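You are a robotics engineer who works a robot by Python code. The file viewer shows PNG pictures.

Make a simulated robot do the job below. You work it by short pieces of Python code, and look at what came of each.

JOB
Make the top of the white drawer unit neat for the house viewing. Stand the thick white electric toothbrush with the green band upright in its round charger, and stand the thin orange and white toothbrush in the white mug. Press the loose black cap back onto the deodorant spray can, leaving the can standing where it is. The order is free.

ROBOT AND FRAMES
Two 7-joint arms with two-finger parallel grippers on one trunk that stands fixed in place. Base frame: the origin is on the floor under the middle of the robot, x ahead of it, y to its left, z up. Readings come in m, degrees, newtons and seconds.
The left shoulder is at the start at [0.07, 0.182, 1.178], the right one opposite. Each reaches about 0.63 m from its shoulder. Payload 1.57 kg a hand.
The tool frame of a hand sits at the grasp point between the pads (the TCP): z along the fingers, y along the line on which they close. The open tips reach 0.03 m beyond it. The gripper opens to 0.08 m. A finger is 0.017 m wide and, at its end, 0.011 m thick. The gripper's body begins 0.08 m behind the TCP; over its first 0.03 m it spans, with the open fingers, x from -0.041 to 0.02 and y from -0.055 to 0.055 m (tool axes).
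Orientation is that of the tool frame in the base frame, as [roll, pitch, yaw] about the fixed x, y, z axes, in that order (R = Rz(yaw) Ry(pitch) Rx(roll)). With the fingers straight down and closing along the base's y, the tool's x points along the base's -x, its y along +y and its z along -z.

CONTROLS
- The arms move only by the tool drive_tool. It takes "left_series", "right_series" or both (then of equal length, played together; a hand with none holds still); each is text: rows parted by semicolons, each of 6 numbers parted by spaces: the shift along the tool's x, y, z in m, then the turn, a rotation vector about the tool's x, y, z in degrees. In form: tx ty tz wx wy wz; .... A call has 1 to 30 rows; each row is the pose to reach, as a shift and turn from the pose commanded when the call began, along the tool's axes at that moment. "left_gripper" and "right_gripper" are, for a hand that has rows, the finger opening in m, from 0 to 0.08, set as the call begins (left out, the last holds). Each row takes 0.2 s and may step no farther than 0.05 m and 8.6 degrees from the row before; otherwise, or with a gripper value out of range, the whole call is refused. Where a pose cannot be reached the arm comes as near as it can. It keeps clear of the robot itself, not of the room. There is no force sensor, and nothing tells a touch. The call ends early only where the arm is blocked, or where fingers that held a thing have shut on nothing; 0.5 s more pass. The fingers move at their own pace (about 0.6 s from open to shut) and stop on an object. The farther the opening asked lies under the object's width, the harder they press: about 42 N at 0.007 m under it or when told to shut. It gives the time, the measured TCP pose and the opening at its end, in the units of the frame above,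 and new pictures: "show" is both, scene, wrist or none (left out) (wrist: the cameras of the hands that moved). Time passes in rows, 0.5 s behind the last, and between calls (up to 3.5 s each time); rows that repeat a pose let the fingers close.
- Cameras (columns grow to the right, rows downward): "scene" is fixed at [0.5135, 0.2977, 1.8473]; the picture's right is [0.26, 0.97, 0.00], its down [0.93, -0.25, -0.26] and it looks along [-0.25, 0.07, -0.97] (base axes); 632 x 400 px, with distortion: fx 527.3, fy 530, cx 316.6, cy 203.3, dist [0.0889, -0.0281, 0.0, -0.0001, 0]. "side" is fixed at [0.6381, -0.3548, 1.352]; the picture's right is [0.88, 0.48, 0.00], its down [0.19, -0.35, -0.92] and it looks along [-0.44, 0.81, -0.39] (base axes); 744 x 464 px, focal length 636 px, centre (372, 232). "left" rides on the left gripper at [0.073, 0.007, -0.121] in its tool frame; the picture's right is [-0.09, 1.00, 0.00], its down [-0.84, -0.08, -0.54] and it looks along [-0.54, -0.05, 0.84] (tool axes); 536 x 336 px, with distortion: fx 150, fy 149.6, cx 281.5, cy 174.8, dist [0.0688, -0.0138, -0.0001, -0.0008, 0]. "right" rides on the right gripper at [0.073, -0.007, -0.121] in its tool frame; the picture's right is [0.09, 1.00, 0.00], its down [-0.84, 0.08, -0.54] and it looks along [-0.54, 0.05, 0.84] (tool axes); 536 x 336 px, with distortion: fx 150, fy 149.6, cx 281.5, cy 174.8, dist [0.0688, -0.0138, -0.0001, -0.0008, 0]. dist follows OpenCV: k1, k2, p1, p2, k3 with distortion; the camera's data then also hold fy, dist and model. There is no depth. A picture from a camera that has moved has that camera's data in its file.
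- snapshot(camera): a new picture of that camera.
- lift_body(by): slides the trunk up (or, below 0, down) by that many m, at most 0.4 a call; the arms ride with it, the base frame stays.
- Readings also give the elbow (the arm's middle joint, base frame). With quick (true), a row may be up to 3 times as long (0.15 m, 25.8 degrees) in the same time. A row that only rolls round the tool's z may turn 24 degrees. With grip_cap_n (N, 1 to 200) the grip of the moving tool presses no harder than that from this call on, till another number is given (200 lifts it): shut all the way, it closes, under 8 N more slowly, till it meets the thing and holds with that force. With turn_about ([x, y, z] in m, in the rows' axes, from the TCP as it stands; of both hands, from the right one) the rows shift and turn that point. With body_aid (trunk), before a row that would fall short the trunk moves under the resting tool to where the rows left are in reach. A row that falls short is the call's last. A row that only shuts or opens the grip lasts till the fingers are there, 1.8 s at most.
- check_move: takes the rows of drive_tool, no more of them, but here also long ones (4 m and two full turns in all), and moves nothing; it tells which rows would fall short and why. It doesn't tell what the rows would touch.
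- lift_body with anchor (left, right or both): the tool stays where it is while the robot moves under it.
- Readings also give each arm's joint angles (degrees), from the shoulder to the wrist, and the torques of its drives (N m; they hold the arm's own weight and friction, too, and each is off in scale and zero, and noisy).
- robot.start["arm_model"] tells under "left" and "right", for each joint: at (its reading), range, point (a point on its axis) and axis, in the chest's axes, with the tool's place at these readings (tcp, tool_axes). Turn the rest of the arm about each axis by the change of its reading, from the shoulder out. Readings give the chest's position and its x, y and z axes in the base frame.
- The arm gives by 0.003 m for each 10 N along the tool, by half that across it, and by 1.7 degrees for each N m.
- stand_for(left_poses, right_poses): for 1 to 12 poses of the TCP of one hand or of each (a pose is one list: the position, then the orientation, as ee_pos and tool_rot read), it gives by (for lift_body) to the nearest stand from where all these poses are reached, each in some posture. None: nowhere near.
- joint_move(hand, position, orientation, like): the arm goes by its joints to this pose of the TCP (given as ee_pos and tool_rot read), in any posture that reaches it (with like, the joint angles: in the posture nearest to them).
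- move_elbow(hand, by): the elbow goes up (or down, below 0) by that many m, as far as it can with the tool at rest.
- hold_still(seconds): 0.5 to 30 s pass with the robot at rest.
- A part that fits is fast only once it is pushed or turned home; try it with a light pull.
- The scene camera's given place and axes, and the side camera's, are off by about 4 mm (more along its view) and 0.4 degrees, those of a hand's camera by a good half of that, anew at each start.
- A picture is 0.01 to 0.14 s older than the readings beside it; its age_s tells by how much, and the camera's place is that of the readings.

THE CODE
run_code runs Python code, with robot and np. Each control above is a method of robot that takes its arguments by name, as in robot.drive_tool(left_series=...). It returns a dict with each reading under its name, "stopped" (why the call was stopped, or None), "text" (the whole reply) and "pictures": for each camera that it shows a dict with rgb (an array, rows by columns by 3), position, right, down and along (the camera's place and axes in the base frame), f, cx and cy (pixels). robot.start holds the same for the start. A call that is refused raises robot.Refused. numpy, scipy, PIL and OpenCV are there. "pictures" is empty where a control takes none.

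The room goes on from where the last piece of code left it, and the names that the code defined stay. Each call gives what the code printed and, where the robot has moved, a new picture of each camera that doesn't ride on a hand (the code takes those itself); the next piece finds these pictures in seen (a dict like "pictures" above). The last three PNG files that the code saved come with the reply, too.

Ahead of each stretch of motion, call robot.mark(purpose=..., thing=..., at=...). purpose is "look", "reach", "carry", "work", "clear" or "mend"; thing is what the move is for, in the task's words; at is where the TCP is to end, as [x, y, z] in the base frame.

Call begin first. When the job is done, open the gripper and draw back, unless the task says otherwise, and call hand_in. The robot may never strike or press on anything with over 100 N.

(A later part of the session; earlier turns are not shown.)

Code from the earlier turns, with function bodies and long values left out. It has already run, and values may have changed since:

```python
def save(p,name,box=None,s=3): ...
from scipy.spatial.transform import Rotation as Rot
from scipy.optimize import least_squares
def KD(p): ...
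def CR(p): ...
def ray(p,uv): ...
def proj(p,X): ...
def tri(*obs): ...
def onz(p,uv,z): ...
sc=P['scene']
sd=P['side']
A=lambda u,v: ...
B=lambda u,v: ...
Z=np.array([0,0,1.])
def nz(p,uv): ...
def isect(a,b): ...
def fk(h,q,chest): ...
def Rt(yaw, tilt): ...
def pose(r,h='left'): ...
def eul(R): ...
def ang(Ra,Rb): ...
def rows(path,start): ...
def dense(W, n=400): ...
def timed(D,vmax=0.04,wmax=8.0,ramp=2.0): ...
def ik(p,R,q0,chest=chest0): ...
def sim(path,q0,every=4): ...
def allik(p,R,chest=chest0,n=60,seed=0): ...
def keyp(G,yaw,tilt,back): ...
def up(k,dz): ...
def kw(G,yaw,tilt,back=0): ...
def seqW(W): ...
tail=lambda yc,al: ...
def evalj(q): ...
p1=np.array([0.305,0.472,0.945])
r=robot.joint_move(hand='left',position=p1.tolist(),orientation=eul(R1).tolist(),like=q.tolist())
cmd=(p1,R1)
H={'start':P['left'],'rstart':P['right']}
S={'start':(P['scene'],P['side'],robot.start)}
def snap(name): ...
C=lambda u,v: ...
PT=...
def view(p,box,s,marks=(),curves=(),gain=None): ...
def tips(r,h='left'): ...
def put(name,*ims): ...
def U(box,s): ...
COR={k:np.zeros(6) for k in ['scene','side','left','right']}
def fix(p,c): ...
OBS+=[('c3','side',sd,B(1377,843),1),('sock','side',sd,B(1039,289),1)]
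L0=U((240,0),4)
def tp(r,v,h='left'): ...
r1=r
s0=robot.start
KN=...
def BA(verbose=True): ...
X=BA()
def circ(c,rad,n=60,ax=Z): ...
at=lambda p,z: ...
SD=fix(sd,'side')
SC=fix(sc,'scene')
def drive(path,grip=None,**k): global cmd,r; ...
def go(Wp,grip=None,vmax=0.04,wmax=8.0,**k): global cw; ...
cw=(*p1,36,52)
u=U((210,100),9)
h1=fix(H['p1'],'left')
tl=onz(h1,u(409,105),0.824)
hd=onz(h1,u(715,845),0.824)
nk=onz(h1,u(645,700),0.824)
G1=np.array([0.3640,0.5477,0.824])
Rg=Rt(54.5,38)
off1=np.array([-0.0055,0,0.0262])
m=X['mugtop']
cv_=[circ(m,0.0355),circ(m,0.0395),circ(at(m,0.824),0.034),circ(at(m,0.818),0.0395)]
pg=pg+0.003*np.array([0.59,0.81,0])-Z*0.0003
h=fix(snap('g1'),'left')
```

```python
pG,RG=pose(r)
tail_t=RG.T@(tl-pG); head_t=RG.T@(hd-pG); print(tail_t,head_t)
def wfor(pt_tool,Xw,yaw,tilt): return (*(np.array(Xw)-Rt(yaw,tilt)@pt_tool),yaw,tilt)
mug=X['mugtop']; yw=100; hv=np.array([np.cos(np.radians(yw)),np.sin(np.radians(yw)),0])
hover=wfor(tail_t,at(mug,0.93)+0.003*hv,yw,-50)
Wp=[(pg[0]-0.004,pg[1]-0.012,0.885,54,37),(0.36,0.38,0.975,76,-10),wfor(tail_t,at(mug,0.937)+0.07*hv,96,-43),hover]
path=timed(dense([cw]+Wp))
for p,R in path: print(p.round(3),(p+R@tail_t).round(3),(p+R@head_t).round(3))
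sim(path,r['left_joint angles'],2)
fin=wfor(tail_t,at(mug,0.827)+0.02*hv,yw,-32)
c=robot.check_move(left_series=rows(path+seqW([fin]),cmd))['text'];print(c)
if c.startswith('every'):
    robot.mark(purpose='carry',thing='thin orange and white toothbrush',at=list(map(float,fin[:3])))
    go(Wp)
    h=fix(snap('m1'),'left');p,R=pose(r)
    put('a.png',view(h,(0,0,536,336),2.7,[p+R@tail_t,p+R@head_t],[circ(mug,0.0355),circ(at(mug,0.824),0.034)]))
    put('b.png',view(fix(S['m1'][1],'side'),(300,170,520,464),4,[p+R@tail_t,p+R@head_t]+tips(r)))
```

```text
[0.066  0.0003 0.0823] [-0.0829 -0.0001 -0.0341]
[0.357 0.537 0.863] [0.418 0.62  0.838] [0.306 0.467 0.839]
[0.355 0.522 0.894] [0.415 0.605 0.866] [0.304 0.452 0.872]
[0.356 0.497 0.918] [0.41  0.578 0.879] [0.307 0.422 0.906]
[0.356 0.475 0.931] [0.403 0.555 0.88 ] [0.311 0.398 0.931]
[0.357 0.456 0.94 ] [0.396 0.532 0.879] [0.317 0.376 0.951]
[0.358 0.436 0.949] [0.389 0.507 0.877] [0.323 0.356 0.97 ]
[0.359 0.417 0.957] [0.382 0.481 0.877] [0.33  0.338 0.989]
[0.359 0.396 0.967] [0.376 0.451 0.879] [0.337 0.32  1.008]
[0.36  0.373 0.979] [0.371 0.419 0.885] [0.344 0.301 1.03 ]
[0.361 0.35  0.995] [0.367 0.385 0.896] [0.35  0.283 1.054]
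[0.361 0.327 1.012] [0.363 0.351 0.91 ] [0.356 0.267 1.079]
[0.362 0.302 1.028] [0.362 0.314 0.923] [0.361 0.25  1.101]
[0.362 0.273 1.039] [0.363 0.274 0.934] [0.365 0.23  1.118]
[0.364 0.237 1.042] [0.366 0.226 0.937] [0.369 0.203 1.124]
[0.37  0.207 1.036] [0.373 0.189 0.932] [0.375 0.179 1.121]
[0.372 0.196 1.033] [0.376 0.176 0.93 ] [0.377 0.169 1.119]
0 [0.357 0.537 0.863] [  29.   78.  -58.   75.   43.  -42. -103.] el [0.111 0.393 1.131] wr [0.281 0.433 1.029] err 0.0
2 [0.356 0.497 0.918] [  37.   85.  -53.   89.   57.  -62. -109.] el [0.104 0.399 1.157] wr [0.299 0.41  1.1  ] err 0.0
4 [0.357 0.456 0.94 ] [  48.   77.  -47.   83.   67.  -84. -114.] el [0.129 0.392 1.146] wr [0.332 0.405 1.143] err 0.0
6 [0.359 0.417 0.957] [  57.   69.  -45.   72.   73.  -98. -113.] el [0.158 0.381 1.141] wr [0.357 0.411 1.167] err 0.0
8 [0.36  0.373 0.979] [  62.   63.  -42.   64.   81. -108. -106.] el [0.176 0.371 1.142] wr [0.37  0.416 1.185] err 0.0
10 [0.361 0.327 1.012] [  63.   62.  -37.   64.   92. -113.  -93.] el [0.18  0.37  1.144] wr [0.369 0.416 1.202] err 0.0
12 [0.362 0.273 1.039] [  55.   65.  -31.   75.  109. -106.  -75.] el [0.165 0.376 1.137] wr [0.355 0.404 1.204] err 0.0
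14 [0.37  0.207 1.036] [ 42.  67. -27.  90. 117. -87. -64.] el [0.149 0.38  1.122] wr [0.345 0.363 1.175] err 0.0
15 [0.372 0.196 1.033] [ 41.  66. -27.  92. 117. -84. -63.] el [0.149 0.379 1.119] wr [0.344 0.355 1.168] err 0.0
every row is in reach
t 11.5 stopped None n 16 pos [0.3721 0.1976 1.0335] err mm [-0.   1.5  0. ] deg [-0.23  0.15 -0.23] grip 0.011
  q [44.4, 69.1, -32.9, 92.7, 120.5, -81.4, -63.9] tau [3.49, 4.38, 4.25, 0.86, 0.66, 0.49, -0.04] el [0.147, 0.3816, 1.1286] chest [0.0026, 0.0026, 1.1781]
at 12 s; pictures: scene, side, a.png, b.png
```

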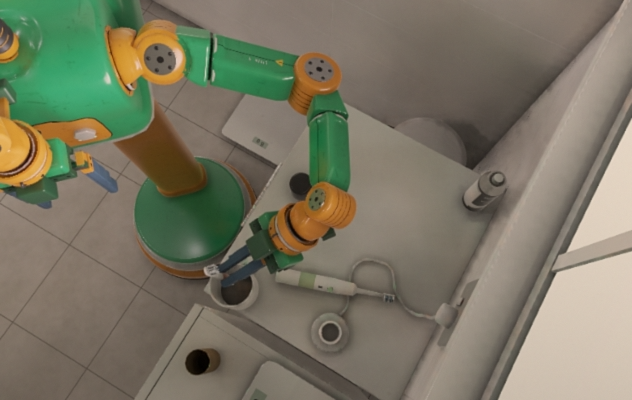

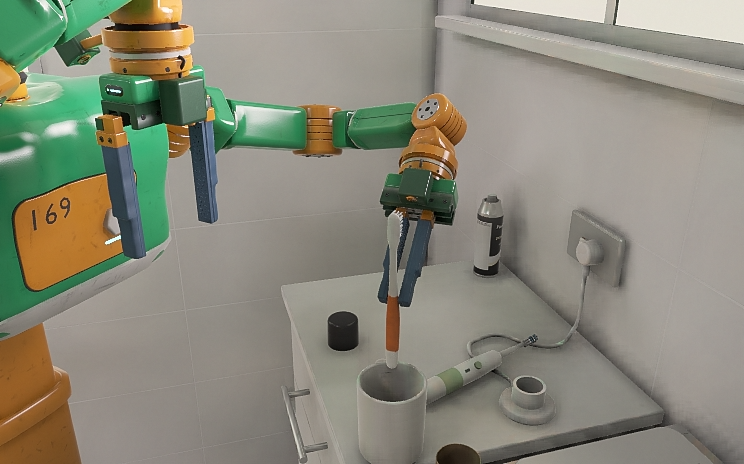

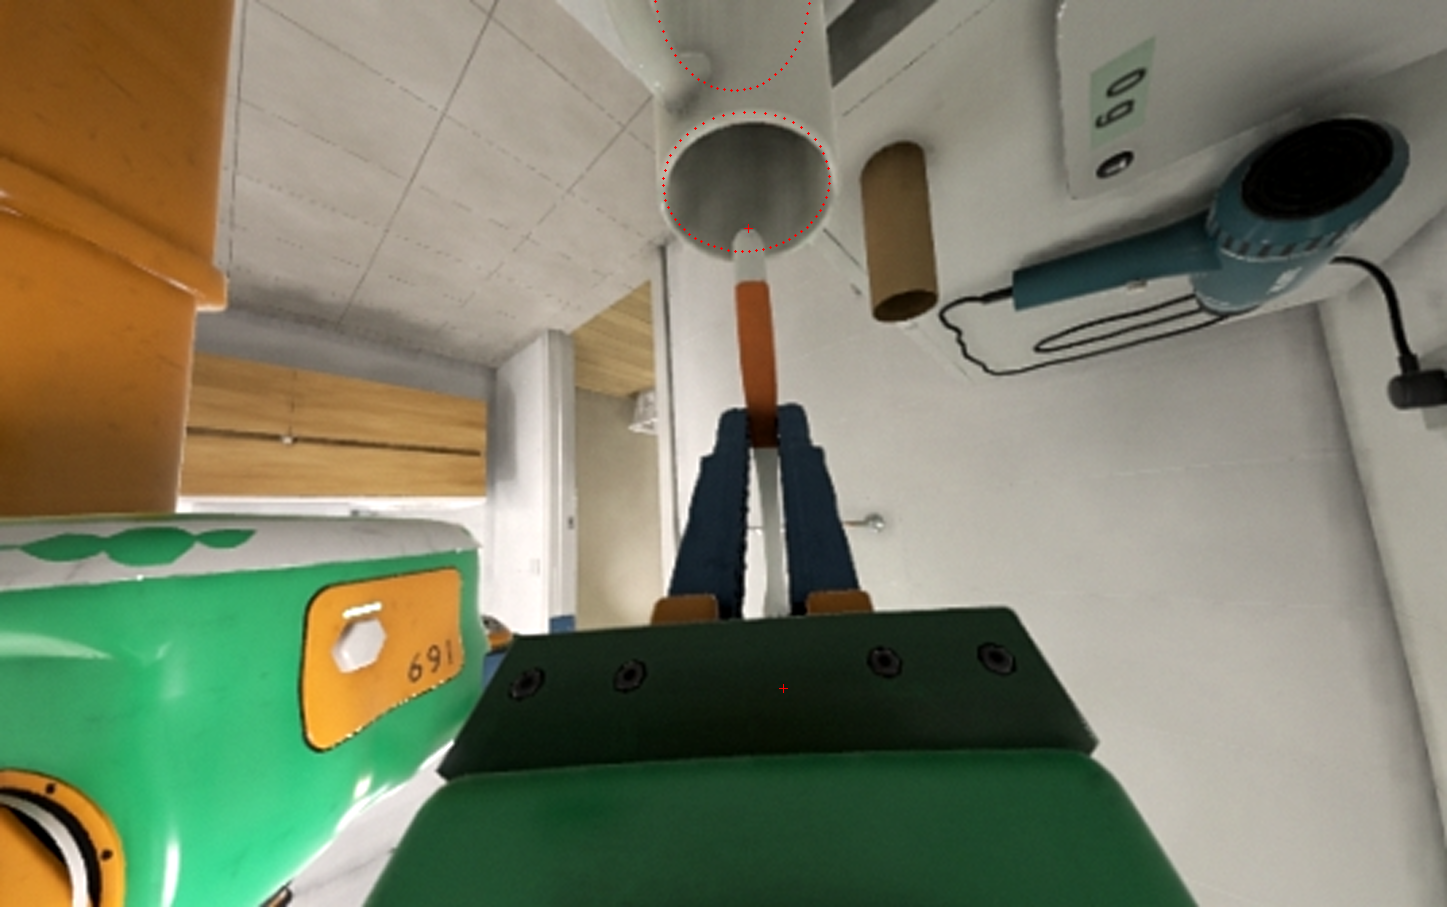

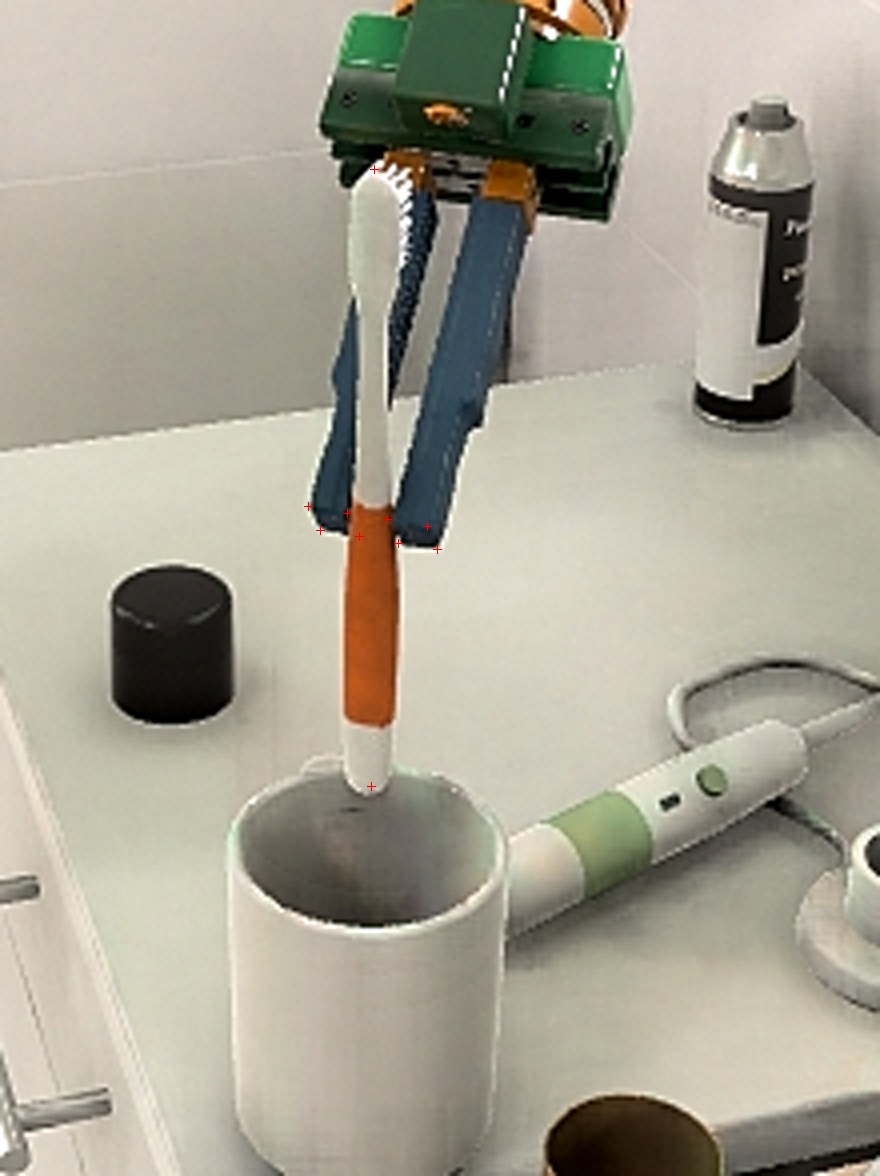

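```python
OBS.append(('mugtop','left',H['m1'],proj(fix(H['m1'],'left'),mug)[0]+np.array([1.5,6])/2.7,0.7))
for k,uv,w in [('or_l',C(765,419),.8),('or_r',C(755,274),.8),('ebrist',C(1144,429),1.5),('button',C(1275,732),1),('led',C(1290,789),1)]: OBS.append((k,'left',H['p2'],uv,w))
X=BA();mug=X['mugtop']
fin=wfor(tail_t,at(mug,0.828)+0.02*hv,yw,-32)
robot.mark(purpose='carry',thing='thin orange and white toothbrush',at=list(map(float,fin[:3])))
go([wfor(tail_t,at(mug,0.88)+0.009*hv,yw,-42),fin],vmax=0.025)
h=fix(snap('m2'),'left');p,R=pose(r)
put('a.png',view(h,(0,0,536,336),2.7,[p+R@tail_t,p+R@head_t],[circ(mug,0.0355),circ(at(mug,0.824),0.034)]))
put('b.png',view(fix(S['m2'][1],'side'),(300,270,520,464),5,[p+R@tail_t,p+R@head_t]+tips(r)))
```

```text
scene [-1.   1.1 -2.8] [ 0.02  0.26 -0.05]
side [-1.2  0.7 -4.9] [ 0.18 -0.09 -0.06]
left [-0.3 -1.1 -1.7] [ 0.17  0.14 -0.14]
button [0.4238 0.341  0.8467] [0.6 0.6 0.8]
c3 [0.655  0.3993 0.8168] [1.5 1.5 1.5]
captop [0.2119 0.3393 0.8593] [0.8 0.9 1.1]
chtop [0.4982 0.3213 0.8535] [0.7 0.6 0.9]
corner [0.021  0.4447 0.817 ] [1.8 1.9 2.5]
ebrist [0.469  0.444  0.8457] [1.4 1.1 1.8]
led [0.4145 0.3243 0.8458] [0.6 0.7 0.8]
mugtop [0.377  0.1721 0.9134] [0.6 0.8 0.8]
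nozzle [0.3243 0.6683 0.9684] [0.6 1.2 0.9]
or_l [0.3634 0.547  0.8247] [0.8 1.  2. ]
or_r [0.4052 0.6047 0.8245] [0.9 1.4 2.1]
sock [0.4804 0.5685 0.933 ] [1.5 1.6 1.3]
rms 0.41805491316438065 []
t 13.2 stopped None n 6 pos [0.3754 0.1801 0.9322] err mm [-0.   0.5 -0.6] deg [0.1  0.02 0.1 ] grip 0.011
  q [43.3, 60.1, -44.6, 98.2, 94.5, -75.9, -53.8] tau [3.77, 3.64, 3.92, 1.28, 0.34, 0.45, -0.03] el [0.1659, 0.3622, 1.1019] chest [0.0026, 0.0024, 1.1781]
at 13 s; pictures: scene, side, a.png, b.png
```

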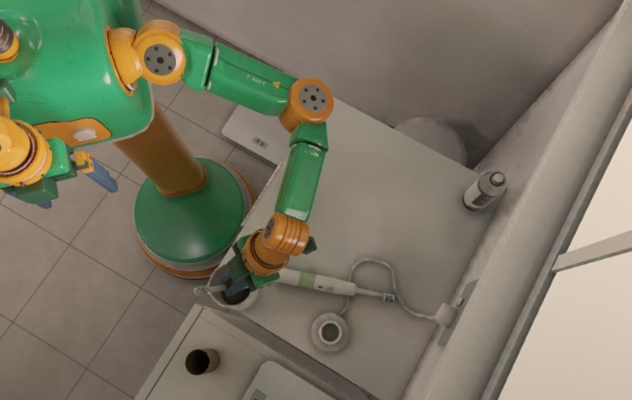

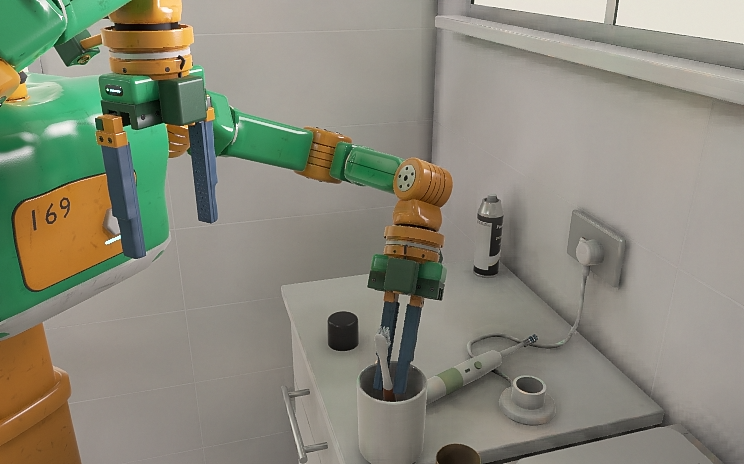

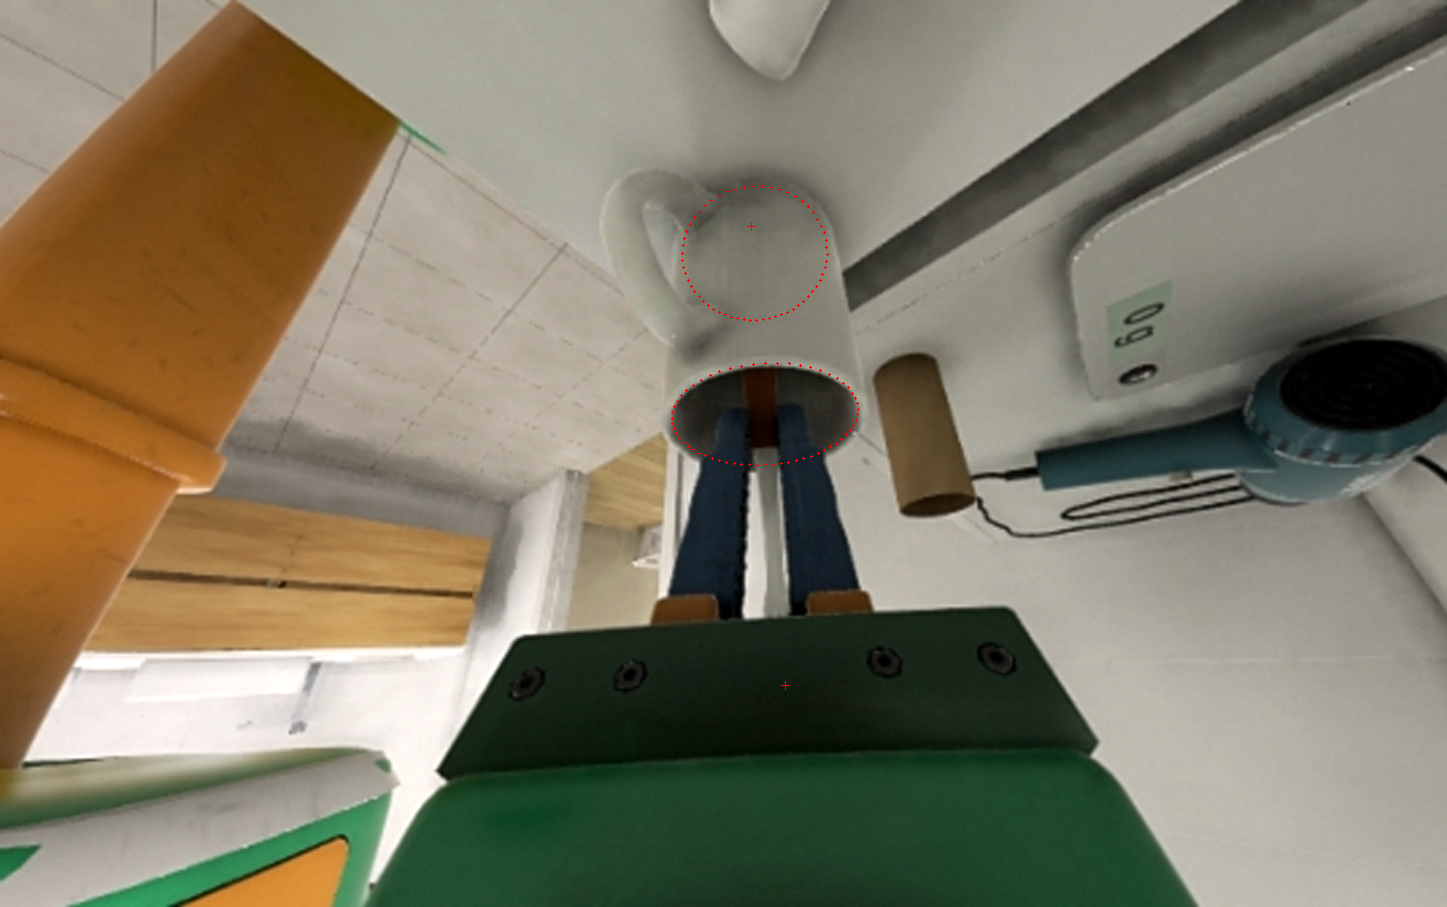

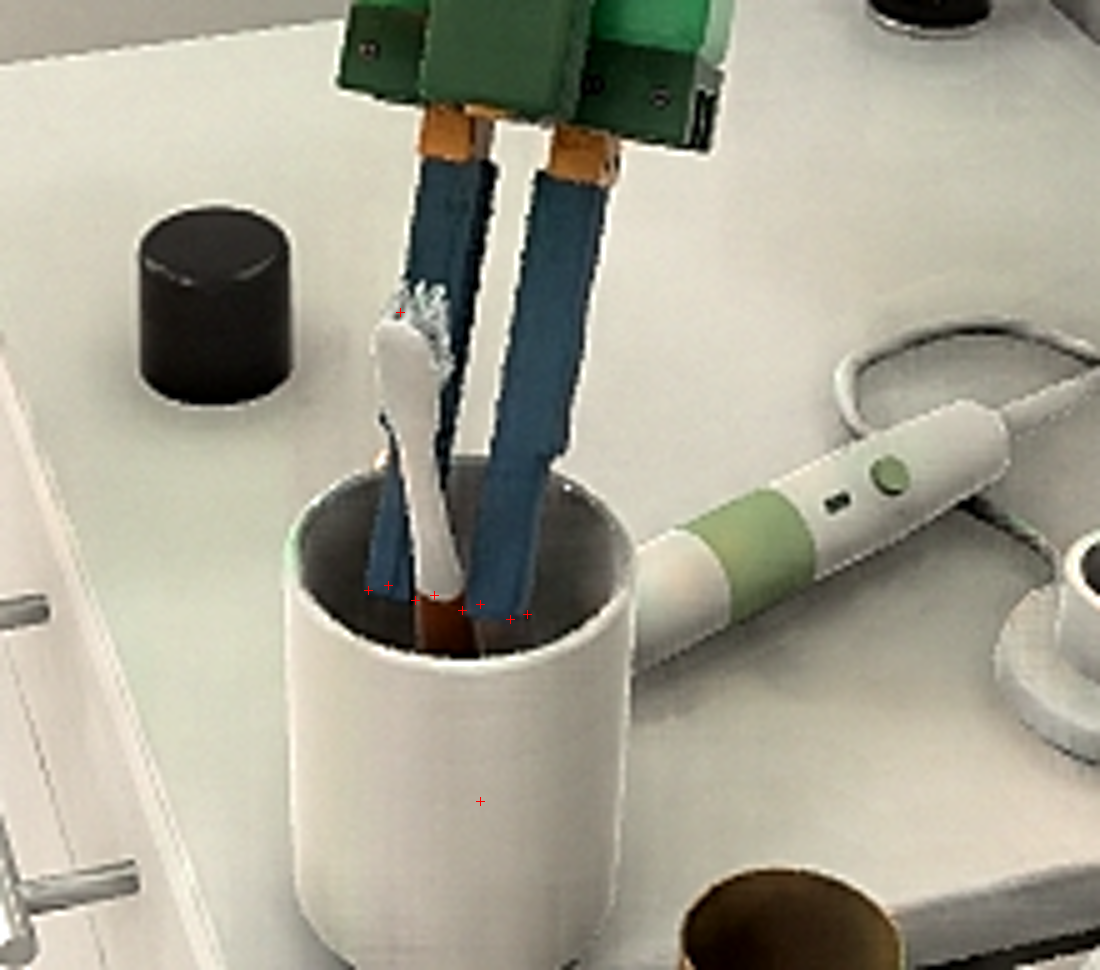

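```python
robot.mark(purpose='clear',thing='thin orange and white toothbrush',at=cmd[0].tolist())
drive([cmd],grip=0.024)
SD=fix(sd,'side');SC=fix(sc,'scene');h1=fix(H['p1'],'left');h2=fix(H['p2'],'left')
u=U((190,230),6);v=U((400,180),6)
E=[(SC,u(560,230)),(SC,u(545,318)),(SC,u(667,251)),(SC,u(650,337)),(SC,u(757,267)),(SC,u(744,355)),
(SD,v(165,1198)),(SD,v(165,1345)),(SD,v(222,1171)),(SD,v(278,1288)),(SD,v(318,1127)),(SD,v(378,1240)),
(h1,C(1083,541)),(h1,C(1131,512)),(h1,C(1121,585)),(h1,C(1180,560)),(h1,C(1170,640)),(h1,C(1235,612)),(h2,C(1194,818)),(h2,C(1303,832)),(h2,C(1216,895)),(h2,C(1323,895))]
nk1=tri((SC,u(1005,367)),(SD,v(612,1050)),(h1,C(1000,412)),(h2,C(1163,587)));nk2=tri((SC,u(1150,388)),(SD,v(735,987)),(h1,C(945,354)),(h2,C(1125,469)));print(nk1,nk2)
def axf(x):
    y,pt=np.radians(x[2]),np.radians(x[3])
    return np.array([x[0]/1000,0.3,x[1]/1000]),np.array([np.cos(y)*np.cos(pt),np.sin(y)*np.cos(pt),np.sin(pt)])
def ld(p,uv,c,a):
    o,d=ray(p,uv);n=np.cross(d,a);return abs((o-c)@n)/np.linalg.norm(n)
def f(x):
    c,a=axf(x);return np.r_[[ld(p,uv,c,a)*1000-x[4] for p,uv in E],np.cross(nk1[0]-c,a)*700]
s=least_squares(f,[400,833,66,0,14.5]);print(s.x,s.fun.round(1))
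ec,ea=axf(s.x)
def along(p,uv,c,a,dz=0):
    o,d=ray(p,uv);t=np.linalg.lstsq(np.array([a,-d]).T,o-c-Z*dz,rcond=None)[0];return t[0]
for n,uv in [('base',u(530,225)),('base',u(513,310)),('b1',u(667,251)),('b1',u(650,337)),('b2',u(757,267)),('b2',u(744,355)),('neck',u(1005,367)),('tip',u(1228,402))]: print(n,along(SC,uv,ec,ea))
print('led',(X['led']-ec)@ea,'button',(X['button']-ec)@ea)
t0=(along(SC,u(530,225),ec,ea)+along(SC,u(513,310),ec,ea))/2;eb=ec+ea*t0;print(eb)
cv_=[circ(eb+ea*t,s.x[4]/1000,30,ea) for t in (0,0.046,0.076)]
put('a.png',view(h1,(330,110,480,260),6,[eb+ea*0.235],cv_),view(fix(H['m2'],'left'),(250,0,320,50),7,[],cv_))
put('b.png',view(SC,(265,255,405,315),10,[eb+ea*0.235],cv_))
save(snap('m3'),'c.png',None,2)
```

```text
t 14.0 stopped None n 1 pos [0.3744 0.1794 0.9324] err mm [-1.  -0.2 -0.4] deg [-0.01  0.08  0.05] grip 0.0239
  q [43.5, 60.0, -44.6, 97.7, 94.6, -76.1, -54.1] tau [4.35, 2.62, 3.69, 0.99, 0.31, 0.31, 0.0] el [0.1664, 0.3627, 1.0999] chest [0.0025, 0.0025, 1.1781]
(array([0.4388, 0.3913, 0.8365]), [np.float64(0.0004), np.float64(0.0029), np.float64(0.0013), np.float64(0.0018)]) (array([0.4583, 0.4345, 0.8374]), [np.float64(0.0017), np.float64(0.0011), np.float64(0.0028), np.float64(0.0011)])
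[392.9309 832.8868  63.5726   1.7413  13.8948] [-0.3  0.6 -0.1 -0.1  0.5 -0.5  0.2 -0.3  0.1 -0.1 -0.5  0.5 -0.4 -1.1  0.3 -0.5  0.6  0.7 -0.5  0.3  0.2  0.5 -0.3  0.1  0.3]
base -0.05543372170508027
base -0.05521256103718697
b1 -0.010388326339951896
b1 -0.010311715649175907
b2 0.018963515191754196
b2 0.020277752905088528
neck 0.10219363161113248
tip 0.17258242578514832
led 0.03176223233814465 button 0.050850583045251876
[0.3683 0.2505 0.8312]
at 14 s; pictures: scene, side, a.png, b.png, c.png
```

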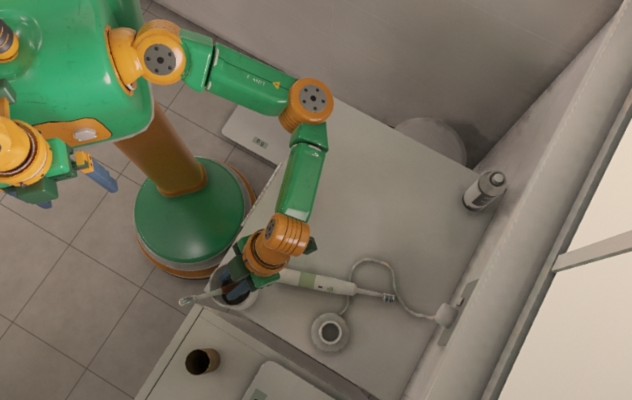

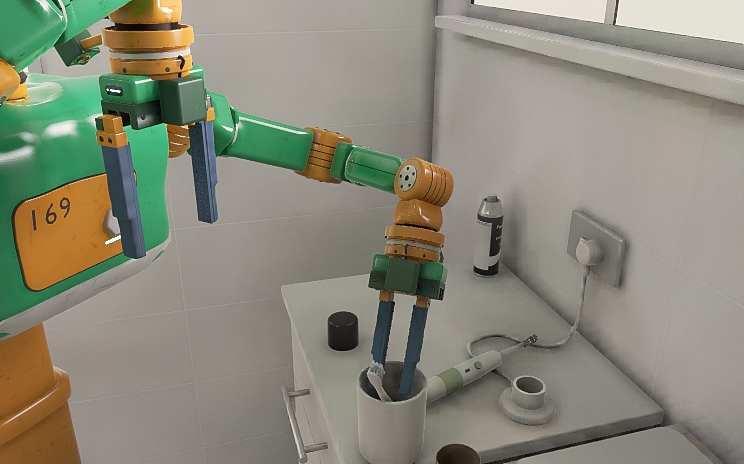

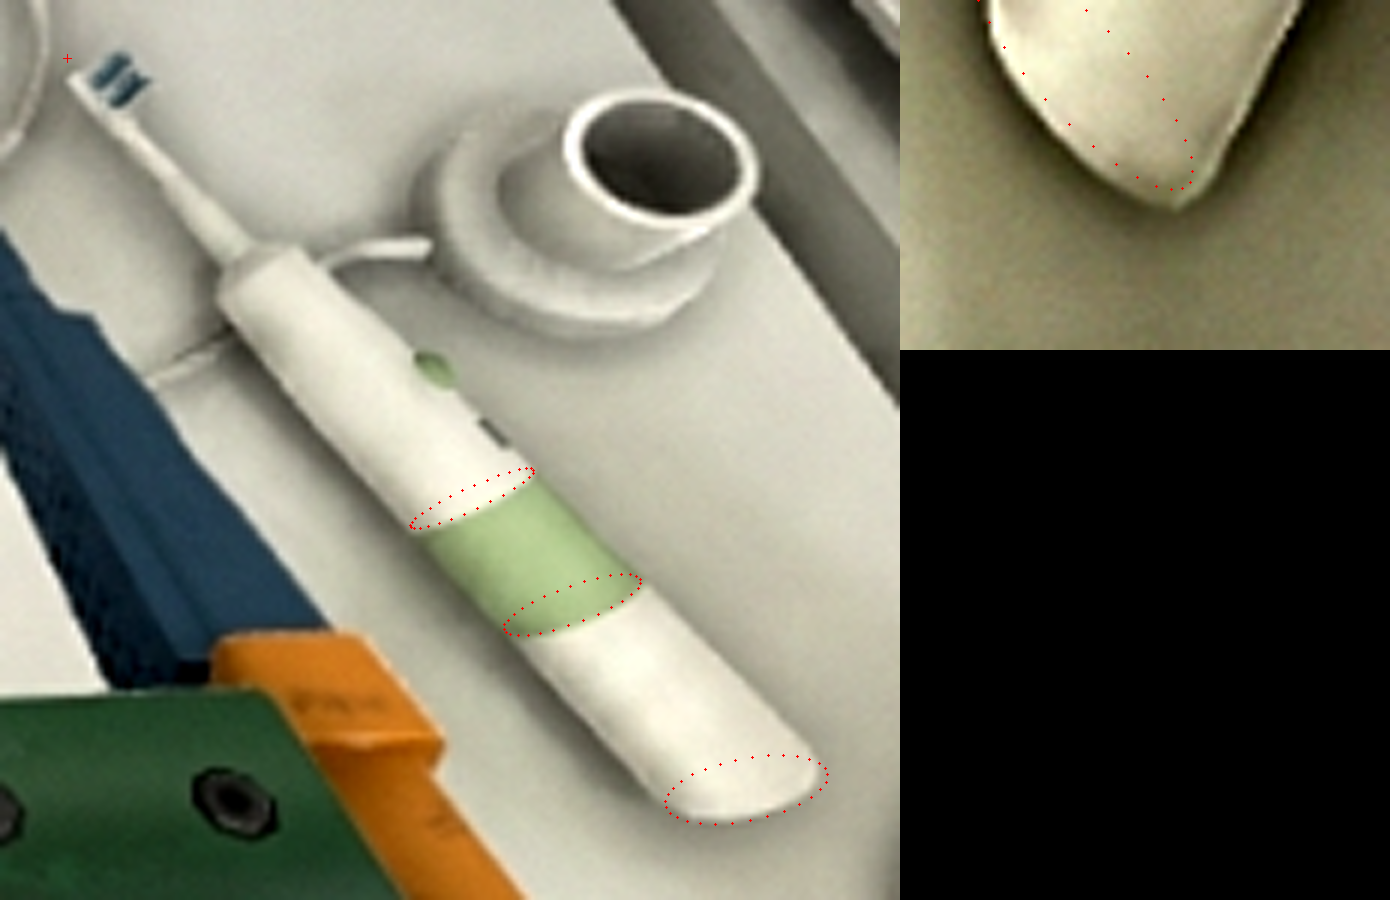

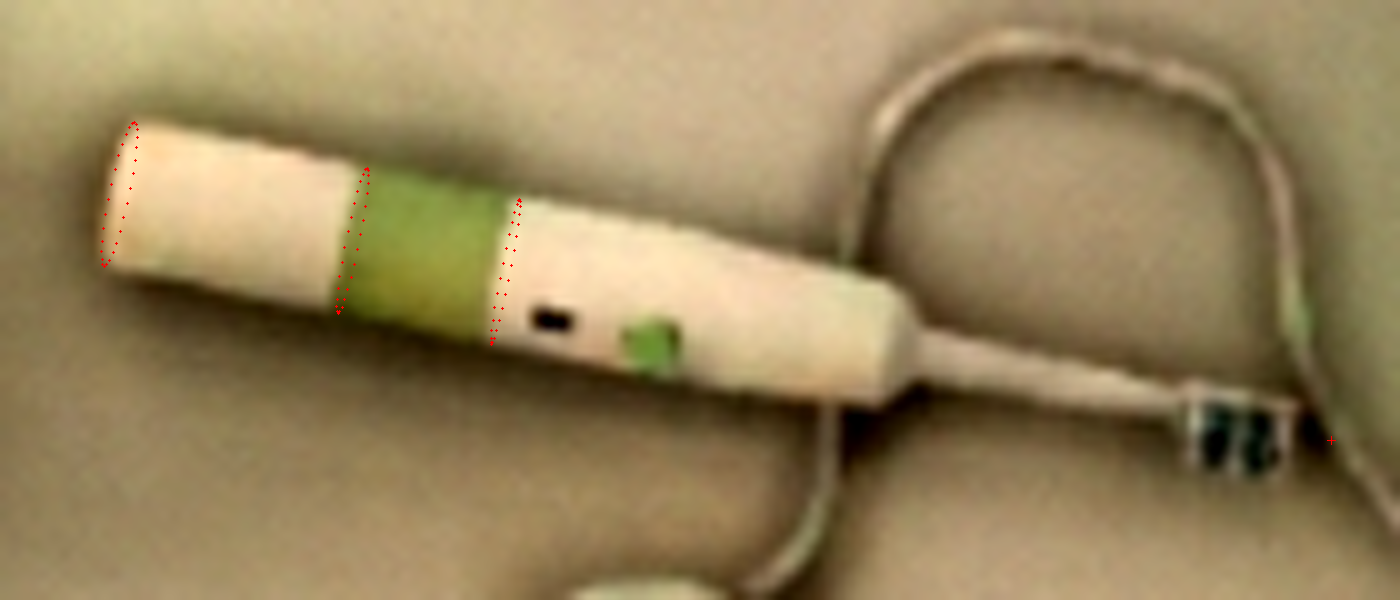

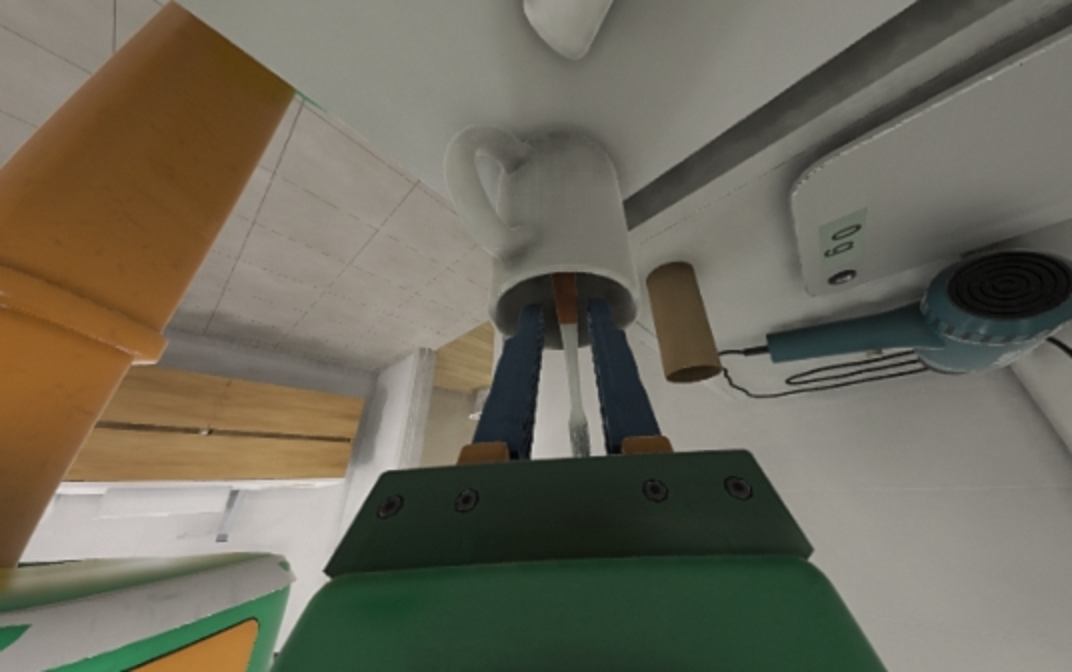

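```python
eb=eb-ea*0.001
G2=eb+ea*0.064; off2=np.array([0,0,0.019])
g2=wfor(off2,G2,63.7,-12); print(g2)
out=(*(cmd[0]-cmd[1][:,2]*0.04),97,-30)
Wp=[(0.383,0.262,0.958,78,-20),(g2[0]+0.002,g2[1]+0.003,g2[2]+0.05,64.5,-12.5),g2]
ch=X['chtop']
test=[out]+Wp+[(g2[0],g2[1],0.91,63,-10),wfor(off2,at(ch,0.93),5,76.3),wfor(off2,at(ch,0.894),5,76.3)]
c=robot.check_move(left_series=rows(seqW(test),cmd))['text'];print(c)
assert c.startswith('every')
robot.mark(purpose='clear',thing='thin orange and white toothbrush',at=list(map(float,out[:3])))
go([out],vmax=0.03)
robot.mark(purpose='reach',thing='thick white electric toothbrush with the green band',at=list(map(float,g2[:3])))
go(Wp,grip=0.055,vmax=0.032)
h=fix(snap('e1'),'left');p,R=pose(r)
cv_=[circ(eb+ea*t,0.014,30,ea) for t in (0,0.045,0.075)]
put('a.png',view(h,(0,0,536,336),2.7,[eb+ea*0.228,X['button'],X['led']]+tips(r),cv_+[circ(ch,0.0165),circ(X['captop'],0.0228)]))
put('b.png',view(fix(S['e1'][1],'side'),(340,280,570,464),5,tips(r),cv_))
```

```text
(np.float64(0.3980962519219809), np.float64(0.3104128520056318), np.float64(0.8517049295982927), 63.7, -12)
every row is in reach
t 15.1 stopped None n 3 pos [0.3719 0.1998 0.967 ] err mm [ 0.2 -0.6  0.3] deg [-0.21  0.06  0.15] grip 0.0239
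  q [49.0, 62.3, -42.5, 97.0, 98.3, -84.9, -56.1] tau [4.23, 2.4, 3.56, 0.59, 0.31, 0.31, 0.01] el [0.1697, 0.3688, 1.1152] chest [0.0026, 0.0025, 1.1781]
t 17.2 stopped None n 9 pos [0.3972 0.3107 0.8509] err mm [-0.9  0.3 -0.8] deg [-0.23  0.22  0.08] grip 0.0549
  q [55.8, 44.6, -53.9, 49.1, 76.0, -87.8, -118.5] tau [4.7, 3.53, 2.54, 1.15, 0.1, -0.02, 0.04] el [0.2156, 0.3239, 1.0923] chest [0.0029, 0.0027, 1.1781]
at 17 s; pictures: scene, side, a.png, b.png
```

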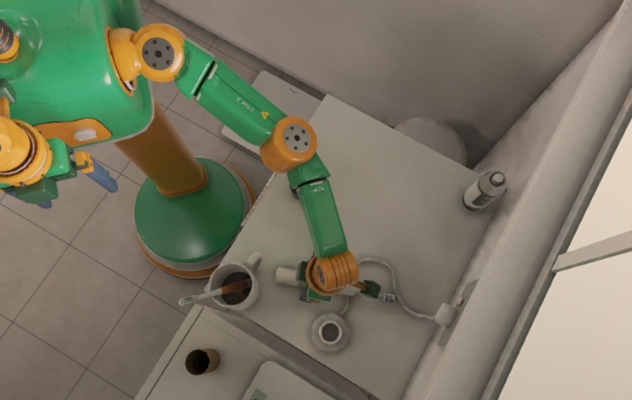

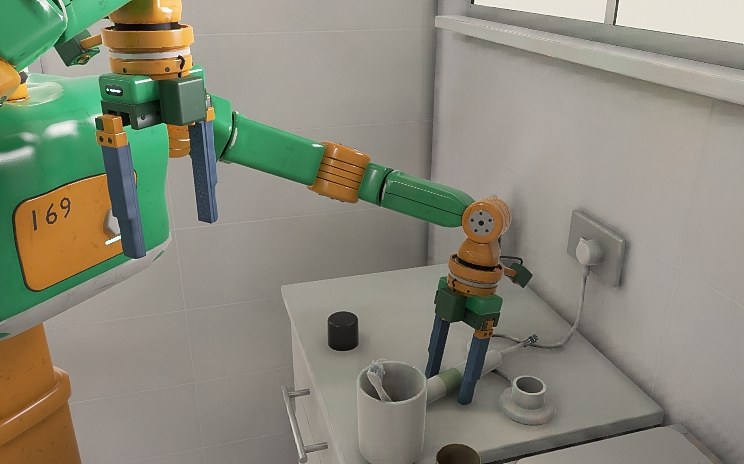

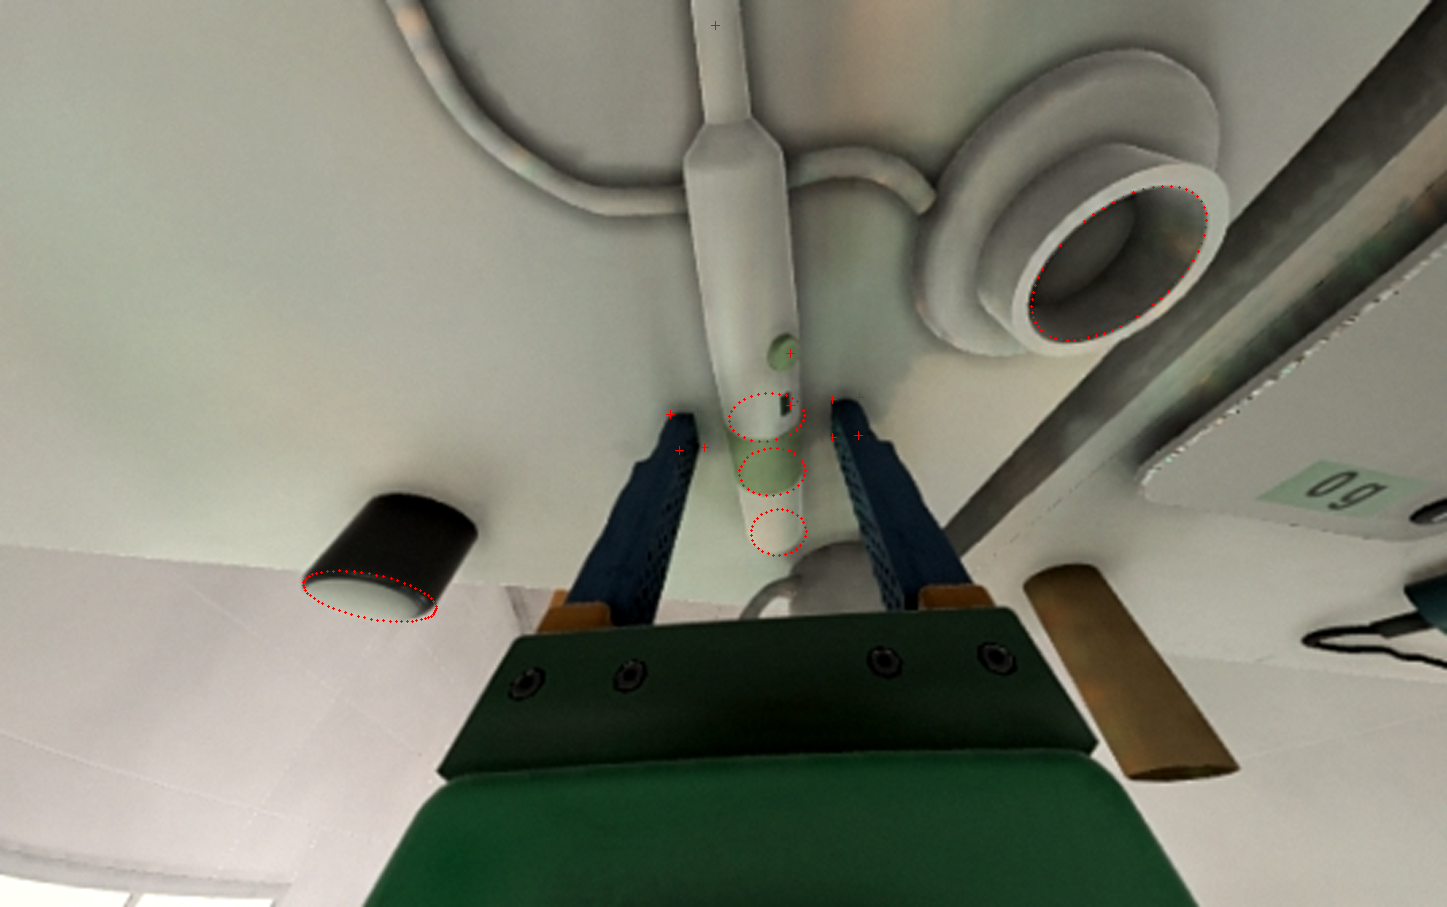

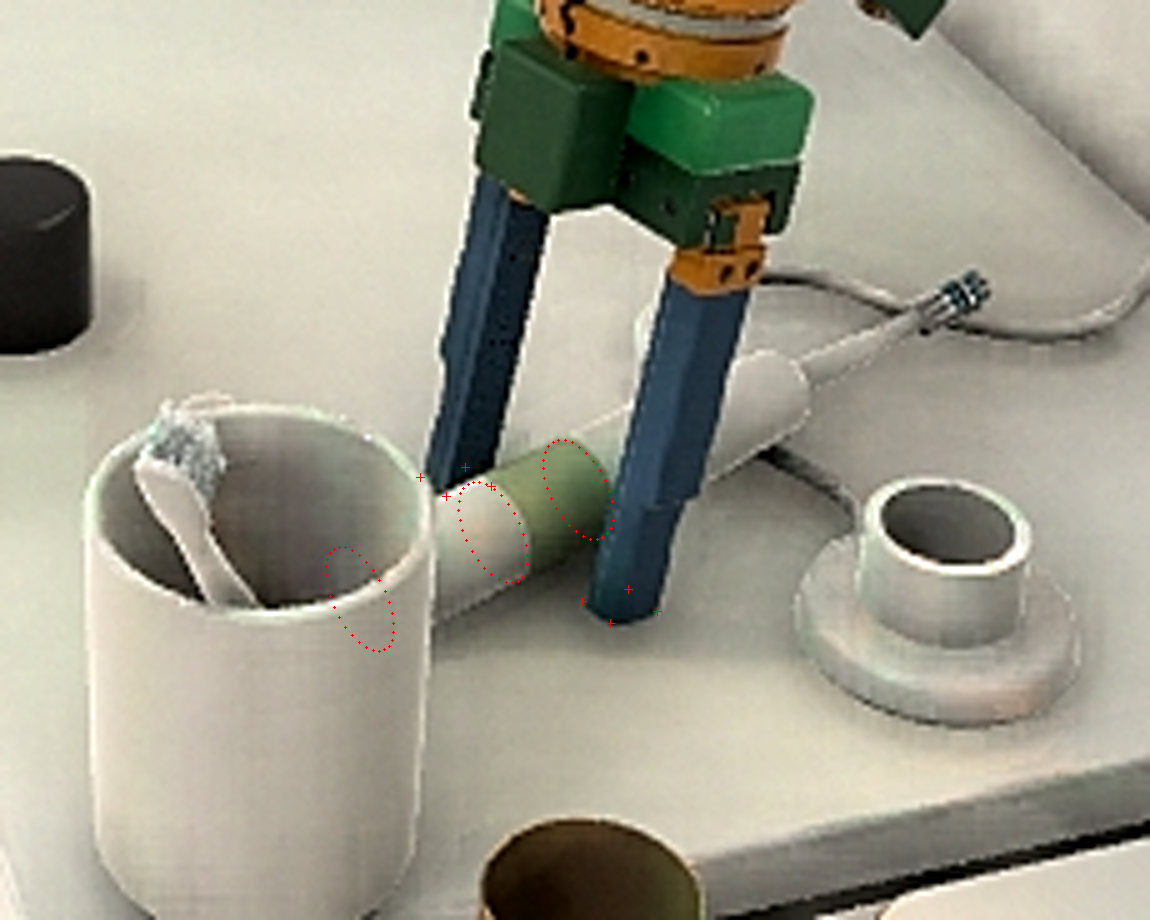

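```python
drive([cmd],grip=0.0,grip_cap_n=40)
snap('e2');pG,RG=pose(r)
assert 0.022<r['left_grip_width']<0.031
base_t=RG.T@(eb-pG); ax_t=RG.T@ea; print(base_t,ax_t); base_t[1]=0; ax_t[1]=0; ax_t/=np.linalg.norm(ax_t)
tv=90+np.degrees(np.arctan2(ax_t[2],ax_t[0])); print('tilt for upright',tv, Rt(0,tv)@ax_t)
hov=wfor(base_t,at(ch,0.866),0,tv)
Wp=[(g2[0]+0.006,g2[1]+0.005,0.895,61,-7),(0.44,0.322,0.945,30,36),wfor(base_t,at(ch,0.877)-np.array([0.01,0,0]),4,tv-6),hov]
for p,R in timed(dense([cw]+Wp)): print(p.round(3),(p+R@base_t).round(3),(p+R@(base_t+ax_t*0.228)).round(3))
robot.mark(purpose='carry',thing='thick white electric toothbrush with the green band',at=list(map(float,wfor(base_t,at(ch,0.83),0,tv)[:3])))
go(Wp)
h=fix(snap('e3'),'left');p,R=pose(r)
cv_=[circ(p+R@(base_t+ax_t*t),0.014,30,R@ax_t) for t in (0,0.045,0.075)]+[circ(ch,0.0165)]
mk=[p+R@(base_t+ax_t*t) for t in (0.158,0.2,0.228)]
put('a.png',view(h,(200,0,360,250),5,mk,cv_))
put('b.png',view(fix(S['e3'][1],'side'),(470,170,600,430),5,mk,cv_),view(fix(S['e3'][0],'scene'),(290,290,380,385),8,mk,cv_))
```

```text
t 18.0 stopped None n 1 pos [0.3974 0.3116 0.852 ] err mm [-0.7  1.2  0.3] deg [-0.36  0.18  0.1 ] grip 0.027
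  q [56.0, 44.3, -54.0, 48.4, 75.9, -87.8, -118.9] tau [5.32, 2.05, 2.58, 0.98, 0.23, -0.07, -0.03] el [0.2164, 0.3243, 1.0929] chest [0.0029, 0.0029, 1.1781]
[-0.0626  0.0009  0.0351] [ 0.9697  0.004  -0.2443]
tilt for upright 75.85864578922113 [-0.  0.  1.]
[0.4   0.312 0.867] [0.369 0.252 0.844] [0.472 0.454 0.858]
[0.405 0.316 0.898] [0.373 0.258 0.869] [0.484 0.455 0.901]
[0.411 0.318 0.913] [0.377 0.266 0.877] [0.499 0.449 0.935]
[0.416 0.319 0.923] [0.381 0.274 0.881] [0.512 0.441 0.963]
[0.421 0.32  0.931] [0.385 0.281 0.883] [0.523 0.43  0.987]
[0.426 0.321 0.937] [0.391 0.289 0.883] [0.531 0.418 1.009]
[0.431 0.322 0.941] [0.398 0.296 0.883] [0.537 0.404 1.028]
[0.436 0.322 0.944] [0.407 0.303 0.881] [0.54  0.39  1.045]
[0.442 0.322 0.945] [0.418 0.309 0.879] [0.541 0.376 1.059]
[0.449 0.322 0.946] [0.43  0.314 0.877] [0.54  0.362 1.071]
[0.457 0.321 0.947] [0.444 0.317 0.876] [0.538 0.349 1.082]
[0.464 0.321 0.947] [0.459 0.32  0.876] [0.533 0.338 1.091]
[0.471 0.321 0.948] [0.473 0.321 0.876] [0.525 0.33  1.098]
[0.476 0.321 0.948] [0.486 0.321 0.877] [0.514 0.324 1.103]
[0.479 0.321 0.941] [0.495 0.321 0.871] [0.503 0.322 1.099]
[0.479 0.321 0.935] [0.498 0.321 0.866] [0.498 0.321 1.094]
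t 19.8 stopped stopped in row 7 (left hand): the held thing left the tool; the commanded pose is now the measured one n 16 pos [0.4278 0.3208 0.9398] err mm [-51.7  -0.5   4.5] deg [-18.35  50.64  36.72] grip 0.0001
  q [60.7, 60.6, -62.4, 98.5, 54.2, -86.9, -106.3] tau [4.6, 2.42, 4.1, 0.99, -0.26, 0.02, 0.07] el [0.1833, 0.3604, 1.1266] chest [0.0026, 0.0026, 1.1784]
time: 19.8
left_ee_pos: [0.4278, 0.3208, 0.9398]
left_tool_rot: [179.9, -23.0, 39.7]
left_grip_width: 0.0001
left_joint angles: [60.7, 60.6, -62.4, 98.5, 54.2, -86.9, -106.3]
left_joint torques: [4.6, 2.42, 4.1, 0.99, -0.26, 0.02, 0.07]
left_elbow: [0.1833, 0.3604, 1.1266]
right_ee_pos: [0.2279, 0.0225, 1.1485]
right_tool_rot: [180.0, -0.1, -179.9]
right_grip_width: 0.0802
right_joint angles: [120.2, 2.3, -69.7, 97.0, -56.2, 104.8, -75.3]
right_joint torques: [3.89, 1.81, 2.73, -1.25, -0.02, -0.03, -0.03]
right_elbow: [0.2539, -0.1701, 1.2945]
left joints allow a turn about the tool's z of: [70.0, -360.0]
trunk travel left (down, up): [-0.816, 0.124]
chest position: [0.0026, 0.0026, 1.1784]
chest axes: [[1.0, 0.0, -0.0023], [0.0, 1.0, -0.0017], [0.0023, 0.0017, 1.0]]
stopped in row 7 (left hand): the held thing left the tool; the commanded pose is now the measured one
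at 20 s; pictures: scene, side, a.png, b.png
```

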